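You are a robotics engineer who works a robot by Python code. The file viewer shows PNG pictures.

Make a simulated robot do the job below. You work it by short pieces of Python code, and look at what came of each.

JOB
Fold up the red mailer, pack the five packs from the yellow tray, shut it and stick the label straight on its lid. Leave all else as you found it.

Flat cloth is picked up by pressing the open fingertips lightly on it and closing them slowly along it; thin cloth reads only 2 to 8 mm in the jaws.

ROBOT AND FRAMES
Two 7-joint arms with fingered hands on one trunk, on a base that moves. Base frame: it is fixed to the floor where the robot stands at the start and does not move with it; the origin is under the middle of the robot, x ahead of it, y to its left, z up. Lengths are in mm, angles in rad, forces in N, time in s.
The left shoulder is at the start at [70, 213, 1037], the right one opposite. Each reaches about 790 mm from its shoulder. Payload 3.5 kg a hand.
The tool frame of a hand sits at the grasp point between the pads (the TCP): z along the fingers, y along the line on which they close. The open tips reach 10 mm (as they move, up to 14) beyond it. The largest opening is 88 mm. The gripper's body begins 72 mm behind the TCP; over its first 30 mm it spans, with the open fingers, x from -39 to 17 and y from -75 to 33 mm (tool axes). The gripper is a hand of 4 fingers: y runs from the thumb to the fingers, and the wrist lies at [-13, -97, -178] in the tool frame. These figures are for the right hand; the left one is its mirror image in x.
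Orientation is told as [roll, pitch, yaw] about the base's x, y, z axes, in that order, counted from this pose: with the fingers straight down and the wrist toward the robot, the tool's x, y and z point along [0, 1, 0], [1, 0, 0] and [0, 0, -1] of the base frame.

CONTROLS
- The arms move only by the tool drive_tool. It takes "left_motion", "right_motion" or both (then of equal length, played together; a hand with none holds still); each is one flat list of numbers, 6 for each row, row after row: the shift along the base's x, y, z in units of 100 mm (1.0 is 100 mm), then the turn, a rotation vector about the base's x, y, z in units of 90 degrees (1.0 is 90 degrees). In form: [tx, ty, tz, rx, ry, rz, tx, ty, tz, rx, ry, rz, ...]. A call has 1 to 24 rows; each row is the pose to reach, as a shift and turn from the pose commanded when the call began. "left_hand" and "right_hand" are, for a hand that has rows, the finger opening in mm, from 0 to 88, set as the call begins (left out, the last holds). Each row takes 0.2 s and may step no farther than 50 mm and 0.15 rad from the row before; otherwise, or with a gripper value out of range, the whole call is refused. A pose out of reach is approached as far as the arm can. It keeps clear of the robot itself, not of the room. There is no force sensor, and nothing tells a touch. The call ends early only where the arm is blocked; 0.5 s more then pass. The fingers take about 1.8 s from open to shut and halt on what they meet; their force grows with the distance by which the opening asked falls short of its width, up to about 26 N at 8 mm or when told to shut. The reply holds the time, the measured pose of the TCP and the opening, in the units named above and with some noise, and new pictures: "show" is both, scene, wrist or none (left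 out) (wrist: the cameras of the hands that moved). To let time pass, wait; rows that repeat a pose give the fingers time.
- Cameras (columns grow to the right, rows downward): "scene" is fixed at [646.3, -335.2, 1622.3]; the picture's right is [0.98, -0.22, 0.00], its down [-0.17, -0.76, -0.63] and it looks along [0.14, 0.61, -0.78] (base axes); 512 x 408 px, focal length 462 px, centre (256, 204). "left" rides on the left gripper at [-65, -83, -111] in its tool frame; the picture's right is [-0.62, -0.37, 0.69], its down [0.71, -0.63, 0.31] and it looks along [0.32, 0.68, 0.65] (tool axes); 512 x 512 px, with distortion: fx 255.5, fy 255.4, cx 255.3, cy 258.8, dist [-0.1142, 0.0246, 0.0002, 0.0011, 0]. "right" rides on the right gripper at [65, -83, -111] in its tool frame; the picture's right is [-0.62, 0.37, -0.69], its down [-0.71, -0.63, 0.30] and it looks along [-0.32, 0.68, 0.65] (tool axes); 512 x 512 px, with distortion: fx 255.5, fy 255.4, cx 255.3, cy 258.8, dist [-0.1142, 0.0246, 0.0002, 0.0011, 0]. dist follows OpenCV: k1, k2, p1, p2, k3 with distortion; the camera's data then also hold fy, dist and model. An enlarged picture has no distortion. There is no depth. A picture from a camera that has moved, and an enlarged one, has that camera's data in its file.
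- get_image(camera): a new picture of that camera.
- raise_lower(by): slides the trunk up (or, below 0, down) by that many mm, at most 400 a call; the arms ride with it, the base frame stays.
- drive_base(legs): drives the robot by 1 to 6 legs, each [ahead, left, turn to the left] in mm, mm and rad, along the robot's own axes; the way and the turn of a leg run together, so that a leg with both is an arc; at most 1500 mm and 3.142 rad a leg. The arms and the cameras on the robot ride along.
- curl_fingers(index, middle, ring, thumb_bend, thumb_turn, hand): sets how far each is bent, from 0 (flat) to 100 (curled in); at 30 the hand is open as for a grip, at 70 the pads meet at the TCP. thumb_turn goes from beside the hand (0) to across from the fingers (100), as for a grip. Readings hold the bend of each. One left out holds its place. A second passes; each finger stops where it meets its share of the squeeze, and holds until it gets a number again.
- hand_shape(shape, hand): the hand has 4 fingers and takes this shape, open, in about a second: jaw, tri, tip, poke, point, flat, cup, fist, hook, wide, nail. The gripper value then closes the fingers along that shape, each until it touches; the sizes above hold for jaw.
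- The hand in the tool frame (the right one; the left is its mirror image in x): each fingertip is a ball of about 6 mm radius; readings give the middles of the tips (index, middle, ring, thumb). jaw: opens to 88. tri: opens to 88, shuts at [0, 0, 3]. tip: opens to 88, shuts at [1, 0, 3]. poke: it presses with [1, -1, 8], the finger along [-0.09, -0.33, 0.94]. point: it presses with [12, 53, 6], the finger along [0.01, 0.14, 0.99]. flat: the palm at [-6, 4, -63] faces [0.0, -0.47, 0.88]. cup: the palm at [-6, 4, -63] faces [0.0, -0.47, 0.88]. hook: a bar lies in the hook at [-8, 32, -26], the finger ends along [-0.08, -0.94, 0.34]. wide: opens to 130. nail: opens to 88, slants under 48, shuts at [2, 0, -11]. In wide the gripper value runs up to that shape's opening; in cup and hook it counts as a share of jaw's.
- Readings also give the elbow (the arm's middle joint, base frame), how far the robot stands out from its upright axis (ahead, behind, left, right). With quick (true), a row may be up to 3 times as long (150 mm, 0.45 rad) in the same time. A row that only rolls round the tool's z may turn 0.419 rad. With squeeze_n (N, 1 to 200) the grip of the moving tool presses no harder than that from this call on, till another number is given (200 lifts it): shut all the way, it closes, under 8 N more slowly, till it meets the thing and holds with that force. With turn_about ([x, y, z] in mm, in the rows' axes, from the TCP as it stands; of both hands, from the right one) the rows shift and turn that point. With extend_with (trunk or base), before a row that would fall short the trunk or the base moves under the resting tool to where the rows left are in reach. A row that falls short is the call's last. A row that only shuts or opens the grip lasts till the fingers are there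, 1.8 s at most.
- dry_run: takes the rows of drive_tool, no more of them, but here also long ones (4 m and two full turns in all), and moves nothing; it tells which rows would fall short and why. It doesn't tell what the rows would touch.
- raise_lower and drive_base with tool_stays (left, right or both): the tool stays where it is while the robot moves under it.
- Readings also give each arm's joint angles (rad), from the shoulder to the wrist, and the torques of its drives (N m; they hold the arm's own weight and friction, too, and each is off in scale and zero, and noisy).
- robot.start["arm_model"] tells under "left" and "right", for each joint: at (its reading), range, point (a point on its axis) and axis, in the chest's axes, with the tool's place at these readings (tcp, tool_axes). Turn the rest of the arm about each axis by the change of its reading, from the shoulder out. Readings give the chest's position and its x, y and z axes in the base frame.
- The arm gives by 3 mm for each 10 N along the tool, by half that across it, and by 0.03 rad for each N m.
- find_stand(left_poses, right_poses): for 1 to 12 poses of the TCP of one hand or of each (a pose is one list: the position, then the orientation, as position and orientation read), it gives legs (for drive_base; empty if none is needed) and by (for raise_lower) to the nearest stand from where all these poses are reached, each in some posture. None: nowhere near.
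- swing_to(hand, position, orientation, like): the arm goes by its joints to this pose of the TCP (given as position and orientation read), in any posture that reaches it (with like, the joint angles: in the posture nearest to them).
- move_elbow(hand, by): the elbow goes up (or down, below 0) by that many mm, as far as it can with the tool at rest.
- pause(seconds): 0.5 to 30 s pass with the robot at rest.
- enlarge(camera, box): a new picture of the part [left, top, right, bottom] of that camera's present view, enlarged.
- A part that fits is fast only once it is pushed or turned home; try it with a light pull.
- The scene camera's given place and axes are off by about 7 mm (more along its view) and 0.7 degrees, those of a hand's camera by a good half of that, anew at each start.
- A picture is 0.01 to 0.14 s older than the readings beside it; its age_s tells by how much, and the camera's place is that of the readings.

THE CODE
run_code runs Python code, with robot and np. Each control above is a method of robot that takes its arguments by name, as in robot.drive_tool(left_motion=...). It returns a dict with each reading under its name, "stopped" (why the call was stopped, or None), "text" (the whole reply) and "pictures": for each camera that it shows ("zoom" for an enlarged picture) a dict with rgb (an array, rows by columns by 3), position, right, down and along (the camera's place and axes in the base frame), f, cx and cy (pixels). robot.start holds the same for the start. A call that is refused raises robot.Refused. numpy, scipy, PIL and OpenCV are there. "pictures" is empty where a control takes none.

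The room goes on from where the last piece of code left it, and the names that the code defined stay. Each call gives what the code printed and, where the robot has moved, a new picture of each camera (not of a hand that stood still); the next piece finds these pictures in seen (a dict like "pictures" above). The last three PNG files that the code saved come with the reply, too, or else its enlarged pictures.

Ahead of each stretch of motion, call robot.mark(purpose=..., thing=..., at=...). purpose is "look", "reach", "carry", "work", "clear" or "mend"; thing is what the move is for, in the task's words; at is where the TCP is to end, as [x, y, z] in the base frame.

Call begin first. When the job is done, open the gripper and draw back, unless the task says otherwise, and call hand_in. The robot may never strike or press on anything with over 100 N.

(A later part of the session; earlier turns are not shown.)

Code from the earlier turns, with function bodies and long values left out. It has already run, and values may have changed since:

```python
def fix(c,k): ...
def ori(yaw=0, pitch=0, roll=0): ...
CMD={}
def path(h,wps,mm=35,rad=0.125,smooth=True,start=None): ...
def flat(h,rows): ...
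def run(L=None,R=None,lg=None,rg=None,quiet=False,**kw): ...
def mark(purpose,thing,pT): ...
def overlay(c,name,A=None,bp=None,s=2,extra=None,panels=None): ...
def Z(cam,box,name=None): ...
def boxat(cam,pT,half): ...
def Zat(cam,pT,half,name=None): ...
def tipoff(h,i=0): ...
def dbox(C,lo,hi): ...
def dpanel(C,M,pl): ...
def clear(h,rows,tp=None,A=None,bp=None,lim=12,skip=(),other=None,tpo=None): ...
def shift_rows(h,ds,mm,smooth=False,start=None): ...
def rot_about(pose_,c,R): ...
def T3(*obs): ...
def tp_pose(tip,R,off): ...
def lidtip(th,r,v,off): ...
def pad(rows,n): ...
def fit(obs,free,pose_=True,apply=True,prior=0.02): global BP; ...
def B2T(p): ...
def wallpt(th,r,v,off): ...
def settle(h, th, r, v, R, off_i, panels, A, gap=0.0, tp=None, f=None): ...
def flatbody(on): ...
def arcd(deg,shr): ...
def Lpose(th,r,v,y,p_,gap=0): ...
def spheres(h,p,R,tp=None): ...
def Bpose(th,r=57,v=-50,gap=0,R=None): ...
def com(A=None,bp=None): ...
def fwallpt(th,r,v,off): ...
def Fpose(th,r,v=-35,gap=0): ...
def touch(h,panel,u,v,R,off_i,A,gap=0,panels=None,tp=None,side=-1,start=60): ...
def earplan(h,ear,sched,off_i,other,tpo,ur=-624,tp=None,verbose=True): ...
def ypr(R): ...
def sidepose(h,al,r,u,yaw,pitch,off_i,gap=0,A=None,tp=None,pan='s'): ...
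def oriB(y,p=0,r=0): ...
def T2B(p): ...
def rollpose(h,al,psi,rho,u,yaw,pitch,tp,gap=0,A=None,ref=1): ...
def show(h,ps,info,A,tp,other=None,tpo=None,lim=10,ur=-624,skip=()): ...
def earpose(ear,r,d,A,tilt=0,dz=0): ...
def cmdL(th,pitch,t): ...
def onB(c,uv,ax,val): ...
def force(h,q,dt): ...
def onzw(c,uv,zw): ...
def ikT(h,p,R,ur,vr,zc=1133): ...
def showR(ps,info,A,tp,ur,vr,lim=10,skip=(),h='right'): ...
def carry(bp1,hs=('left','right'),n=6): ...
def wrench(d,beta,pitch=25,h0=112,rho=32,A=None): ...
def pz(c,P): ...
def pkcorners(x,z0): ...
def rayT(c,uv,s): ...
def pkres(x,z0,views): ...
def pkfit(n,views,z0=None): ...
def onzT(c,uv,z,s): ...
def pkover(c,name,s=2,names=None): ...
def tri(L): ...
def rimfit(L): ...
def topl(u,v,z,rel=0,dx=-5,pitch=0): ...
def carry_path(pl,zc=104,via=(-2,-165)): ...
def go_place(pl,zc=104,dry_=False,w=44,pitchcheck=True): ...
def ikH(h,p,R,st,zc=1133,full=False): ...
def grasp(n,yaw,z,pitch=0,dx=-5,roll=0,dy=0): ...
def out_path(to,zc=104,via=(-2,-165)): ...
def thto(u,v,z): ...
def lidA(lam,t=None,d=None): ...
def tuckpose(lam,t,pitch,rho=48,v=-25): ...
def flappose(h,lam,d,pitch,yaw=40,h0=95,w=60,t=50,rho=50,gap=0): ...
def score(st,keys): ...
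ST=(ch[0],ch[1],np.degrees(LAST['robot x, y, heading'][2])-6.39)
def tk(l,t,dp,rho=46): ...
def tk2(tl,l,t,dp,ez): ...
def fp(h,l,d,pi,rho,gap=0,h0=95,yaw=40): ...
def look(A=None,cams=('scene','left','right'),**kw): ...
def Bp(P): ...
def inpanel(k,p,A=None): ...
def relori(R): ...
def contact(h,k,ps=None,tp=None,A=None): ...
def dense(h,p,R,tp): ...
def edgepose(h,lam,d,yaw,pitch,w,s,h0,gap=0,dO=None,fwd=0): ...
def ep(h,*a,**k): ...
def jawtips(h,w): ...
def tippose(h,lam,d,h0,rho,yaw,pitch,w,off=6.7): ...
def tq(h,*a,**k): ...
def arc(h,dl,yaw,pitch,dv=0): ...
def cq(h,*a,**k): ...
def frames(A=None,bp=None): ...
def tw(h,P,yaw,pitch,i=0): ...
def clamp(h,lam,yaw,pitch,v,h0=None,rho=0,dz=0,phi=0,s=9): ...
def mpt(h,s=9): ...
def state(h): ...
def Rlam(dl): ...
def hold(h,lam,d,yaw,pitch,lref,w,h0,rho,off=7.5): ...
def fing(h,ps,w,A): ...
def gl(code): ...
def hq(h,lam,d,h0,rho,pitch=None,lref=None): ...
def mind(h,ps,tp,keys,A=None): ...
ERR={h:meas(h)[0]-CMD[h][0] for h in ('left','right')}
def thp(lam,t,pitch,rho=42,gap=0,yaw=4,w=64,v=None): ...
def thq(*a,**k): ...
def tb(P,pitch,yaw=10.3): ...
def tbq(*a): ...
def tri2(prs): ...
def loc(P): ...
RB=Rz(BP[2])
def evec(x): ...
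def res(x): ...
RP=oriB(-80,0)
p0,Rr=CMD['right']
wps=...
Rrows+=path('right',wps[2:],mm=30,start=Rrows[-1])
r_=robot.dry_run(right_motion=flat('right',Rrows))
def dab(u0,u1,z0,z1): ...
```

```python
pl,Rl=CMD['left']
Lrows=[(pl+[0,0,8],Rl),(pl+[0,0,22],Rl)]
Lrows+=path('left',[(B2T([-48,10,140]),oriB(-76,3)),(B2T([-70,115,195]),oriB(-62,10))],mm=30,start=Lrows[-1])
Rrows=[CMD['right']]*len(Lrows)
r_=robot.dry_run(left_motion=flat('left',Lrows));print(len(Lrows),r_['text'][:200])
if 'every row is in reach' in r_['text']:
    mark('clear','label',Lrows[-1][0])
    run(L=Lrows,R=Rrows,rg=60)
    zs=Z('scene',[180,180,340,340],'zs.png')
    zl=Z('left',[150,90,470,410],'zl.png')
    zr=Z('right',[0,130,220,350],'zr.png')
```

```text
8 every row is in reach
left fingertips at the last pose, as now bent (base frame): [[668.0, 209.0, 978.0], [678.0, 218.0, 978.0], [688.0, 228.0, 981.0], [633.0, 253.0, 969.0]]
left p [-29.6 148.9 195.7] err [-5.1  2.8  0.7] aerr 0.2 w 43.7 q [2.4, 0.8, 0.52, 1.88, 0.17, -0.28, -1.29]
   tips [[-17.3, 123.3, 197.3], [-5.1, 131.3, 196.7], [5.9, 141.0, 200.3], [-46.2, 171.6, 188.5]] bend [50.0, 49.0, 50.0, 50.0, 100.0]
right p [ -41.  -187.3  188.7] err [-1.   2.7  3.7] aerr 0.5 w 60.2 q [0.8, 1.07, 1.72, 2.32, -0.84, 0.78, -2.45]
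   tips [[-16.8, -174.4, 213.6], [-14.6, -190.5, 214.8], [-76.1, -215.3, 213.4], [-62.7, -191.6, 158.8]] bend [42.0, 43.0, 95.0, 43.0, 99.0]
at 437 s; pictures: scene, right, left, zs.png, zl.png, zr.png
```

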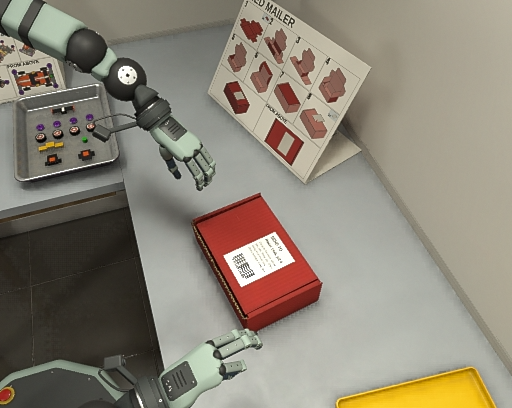

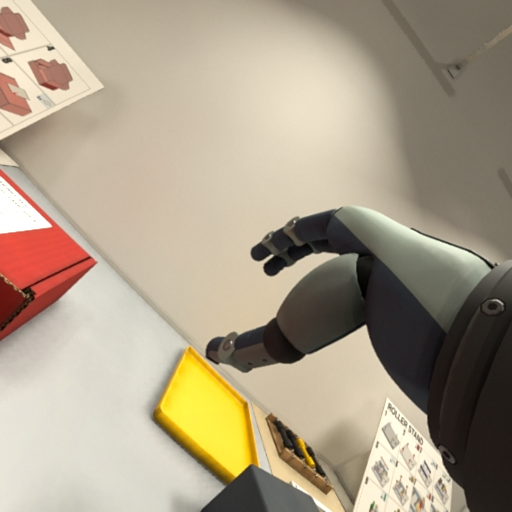

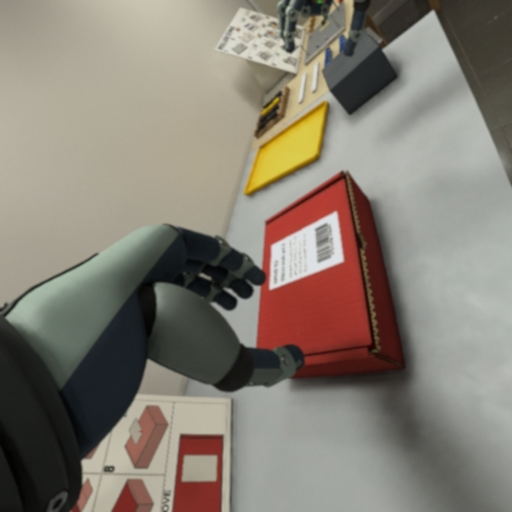

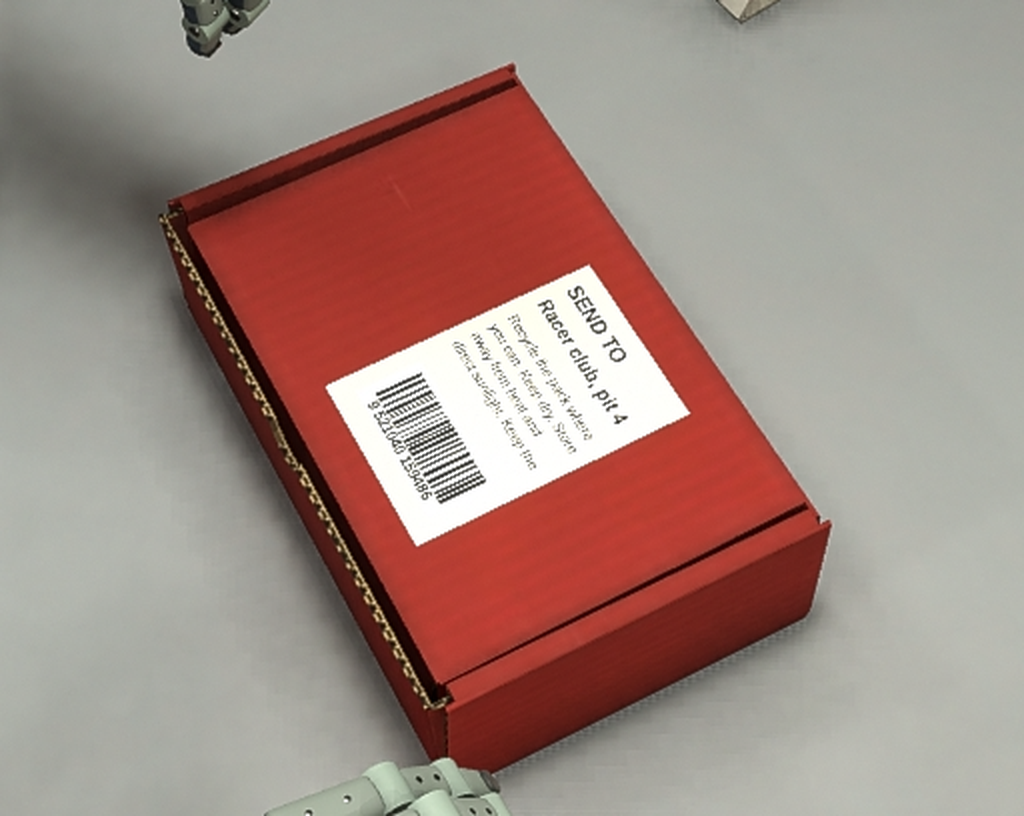

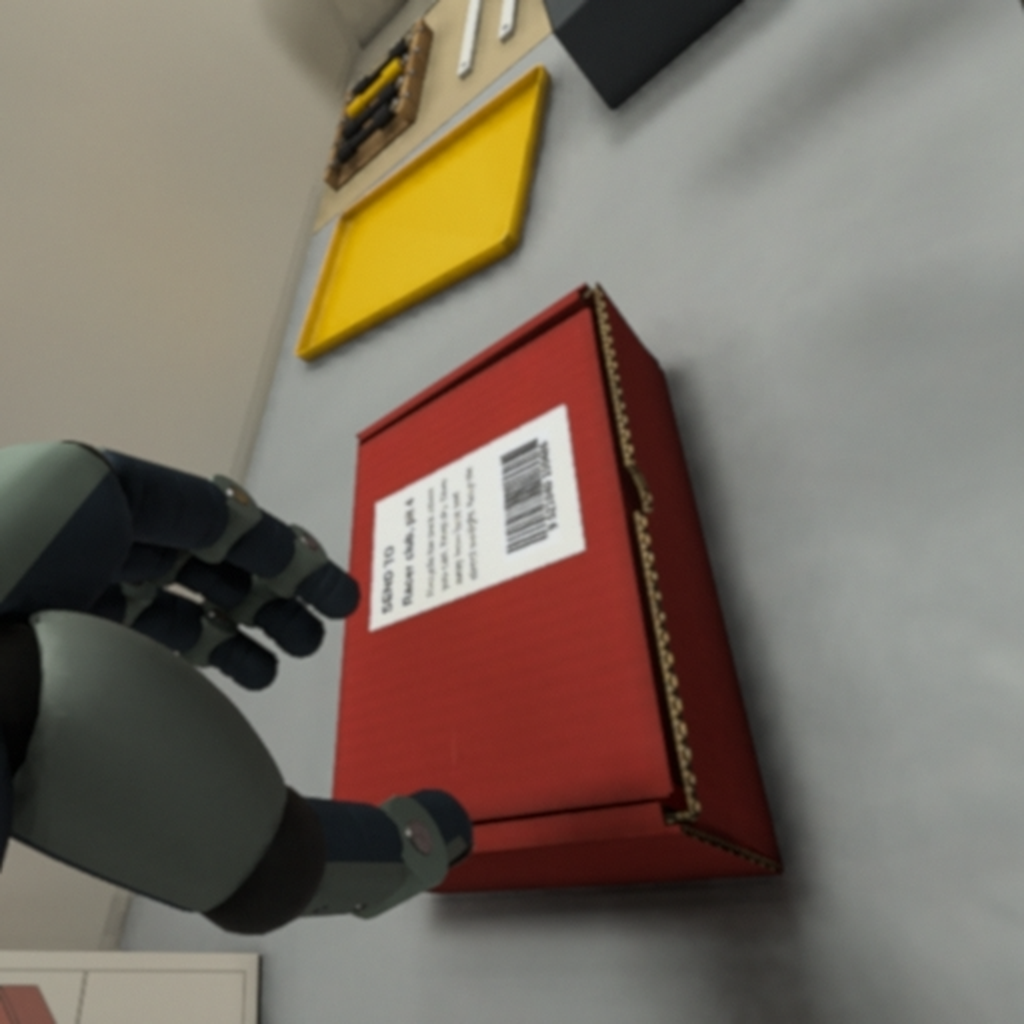

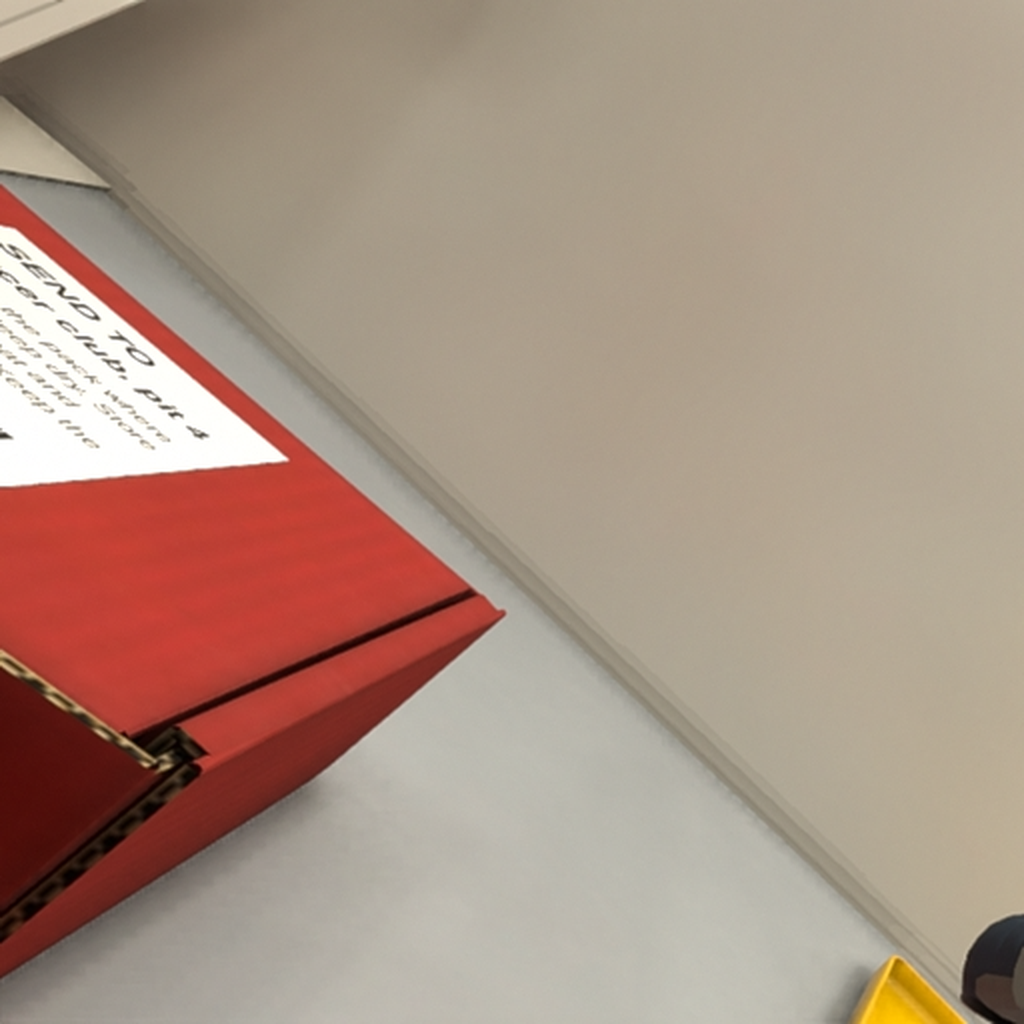

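```python
import cv2
from PIL import Image
robot.pause(seconds=3)
zs=Z('scene',[180,180,340,340],'zs.png')
zz=lambda u:71.8+0.05*u
def onlid(uv):
    P=T2B(onzT(zs,uv,72,2))
    for _ in range(3): P=T2B(onzT(zs,uv,zz(P[0]),2))
    return P
Lc=np.array([onlid(uv) for uv in ((325,385),(589,265),(690,413),(416,546))]);Dc=np.array([onlid(uv) for uv in ((188,228),(521,85),(805,503),(438,686))])
print(Lc.round(1),Lc.mean(0).round(1));print(Dc.round(1),Dc.mean(0).round(1))
def yaw4(Q): return np.mean([np.degrees(np.arctan2(*(Q[1]-Q[0])[[1,0]])),np.degrees(np.arctan2(*(Q[2]-Q[3])[[1,0]])),np.degrees(np.arctan2(-(Q[1]-Q[2])[0],(Q[1]-Q[2])[1])),np.degrees(np.arctan2(-(Q[0]-Q[3])[0],(Q[0]-Q[3])[1]))])
print('label yaw',yaw4(Lc),'lid yaw',yaw4(Dc))
zc=Z('scene',[245,100,325,180],'zc.png')
a=robot.start['pictures']['scene']['rgb'];b=robot.get_image(camera='scene')['pictures']['scene']['rgb']
Image.fromarray(np.hstack([a,b]).astype('uint8')).resize((1536,612)).save('cmp.png')
P=[w for w in (T2B(onzT(c_,uv,0,1)) for c_,uv in [(fix(robot.get_image(camera='left')['pictures']['left'],'left'),(351,112))])];print('printer foot corner (T)',B2T(P[0]))
```

```text
[[-59.2  19.   68.8]
 [ 54.3  18.   74.5]
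 [ 55.3 -58.1  74.6]
 [-58.7 -57.8  68.9]] [ -2.1 -19.7  71.7]
[[ -76.5  111.1   68. ]
 [  72.7  109.5   75.4]
 [  72.8 -110.4   75.4]
 [ -75.8 -109.5   68. ]] [-1.7  0.2 71.7]
label yaw 0.09510134458140583 lid yaw -0.18702613124387094
printer foot corner (T) [  31.5 -348.6    0. ]
at 440 s; pictures: scene, zs.png, zc.png, cmp.png
```

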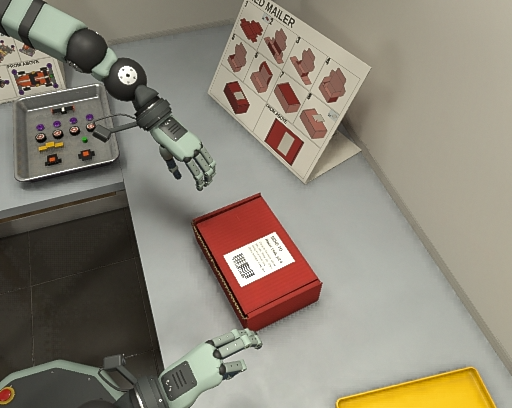

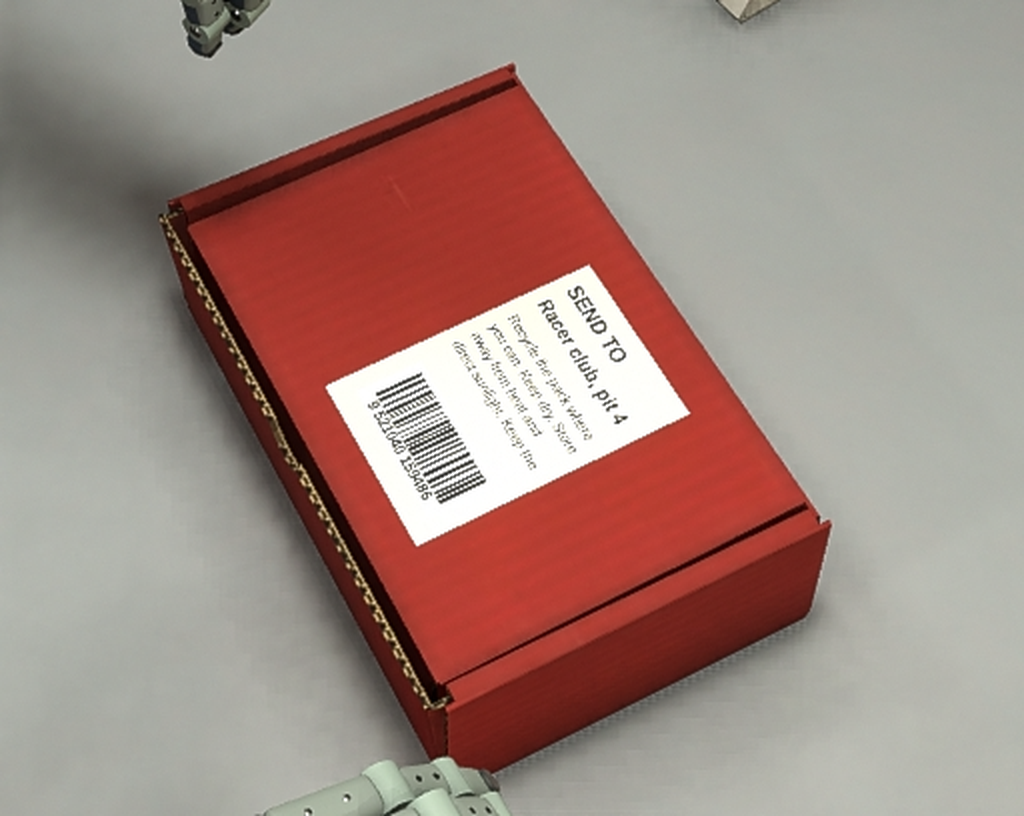

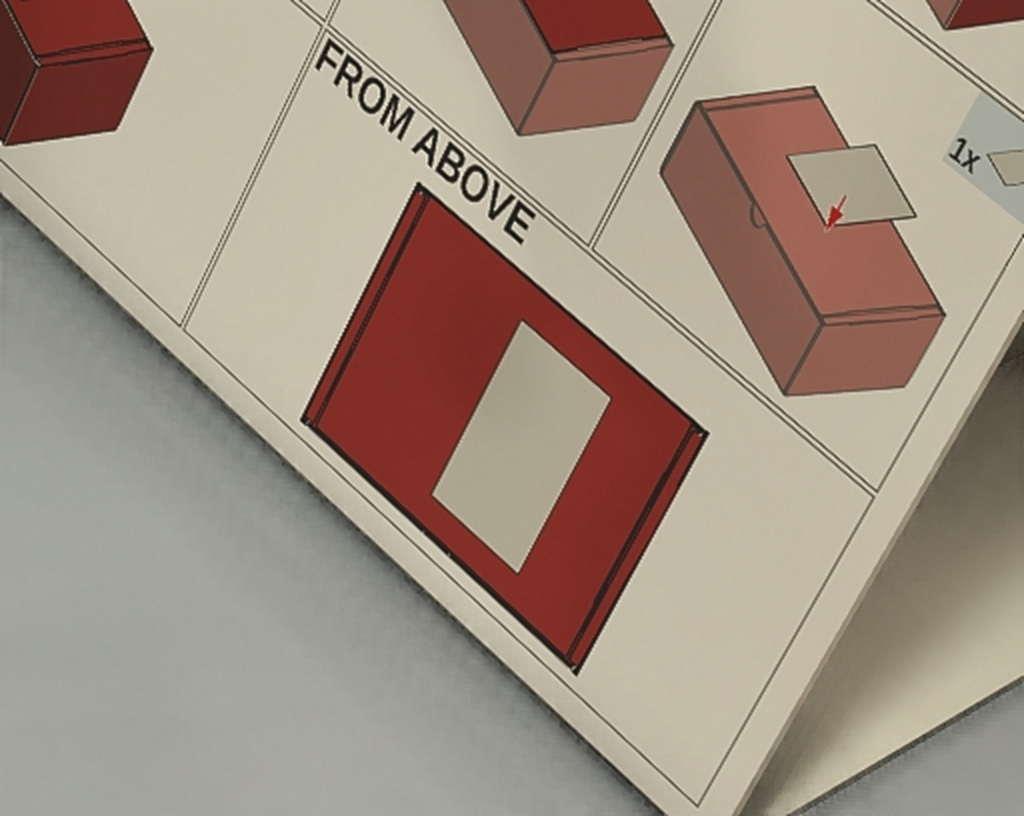

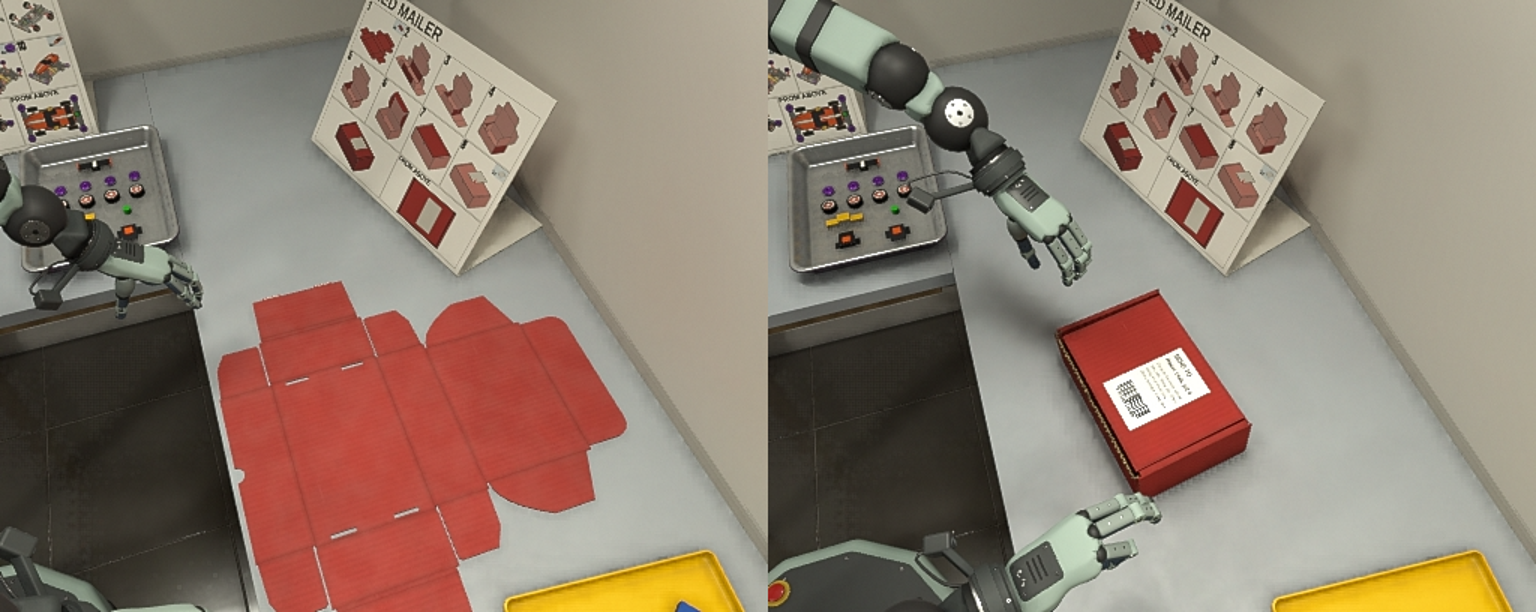

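Request:
hand_in()

```text
Handed in.
```

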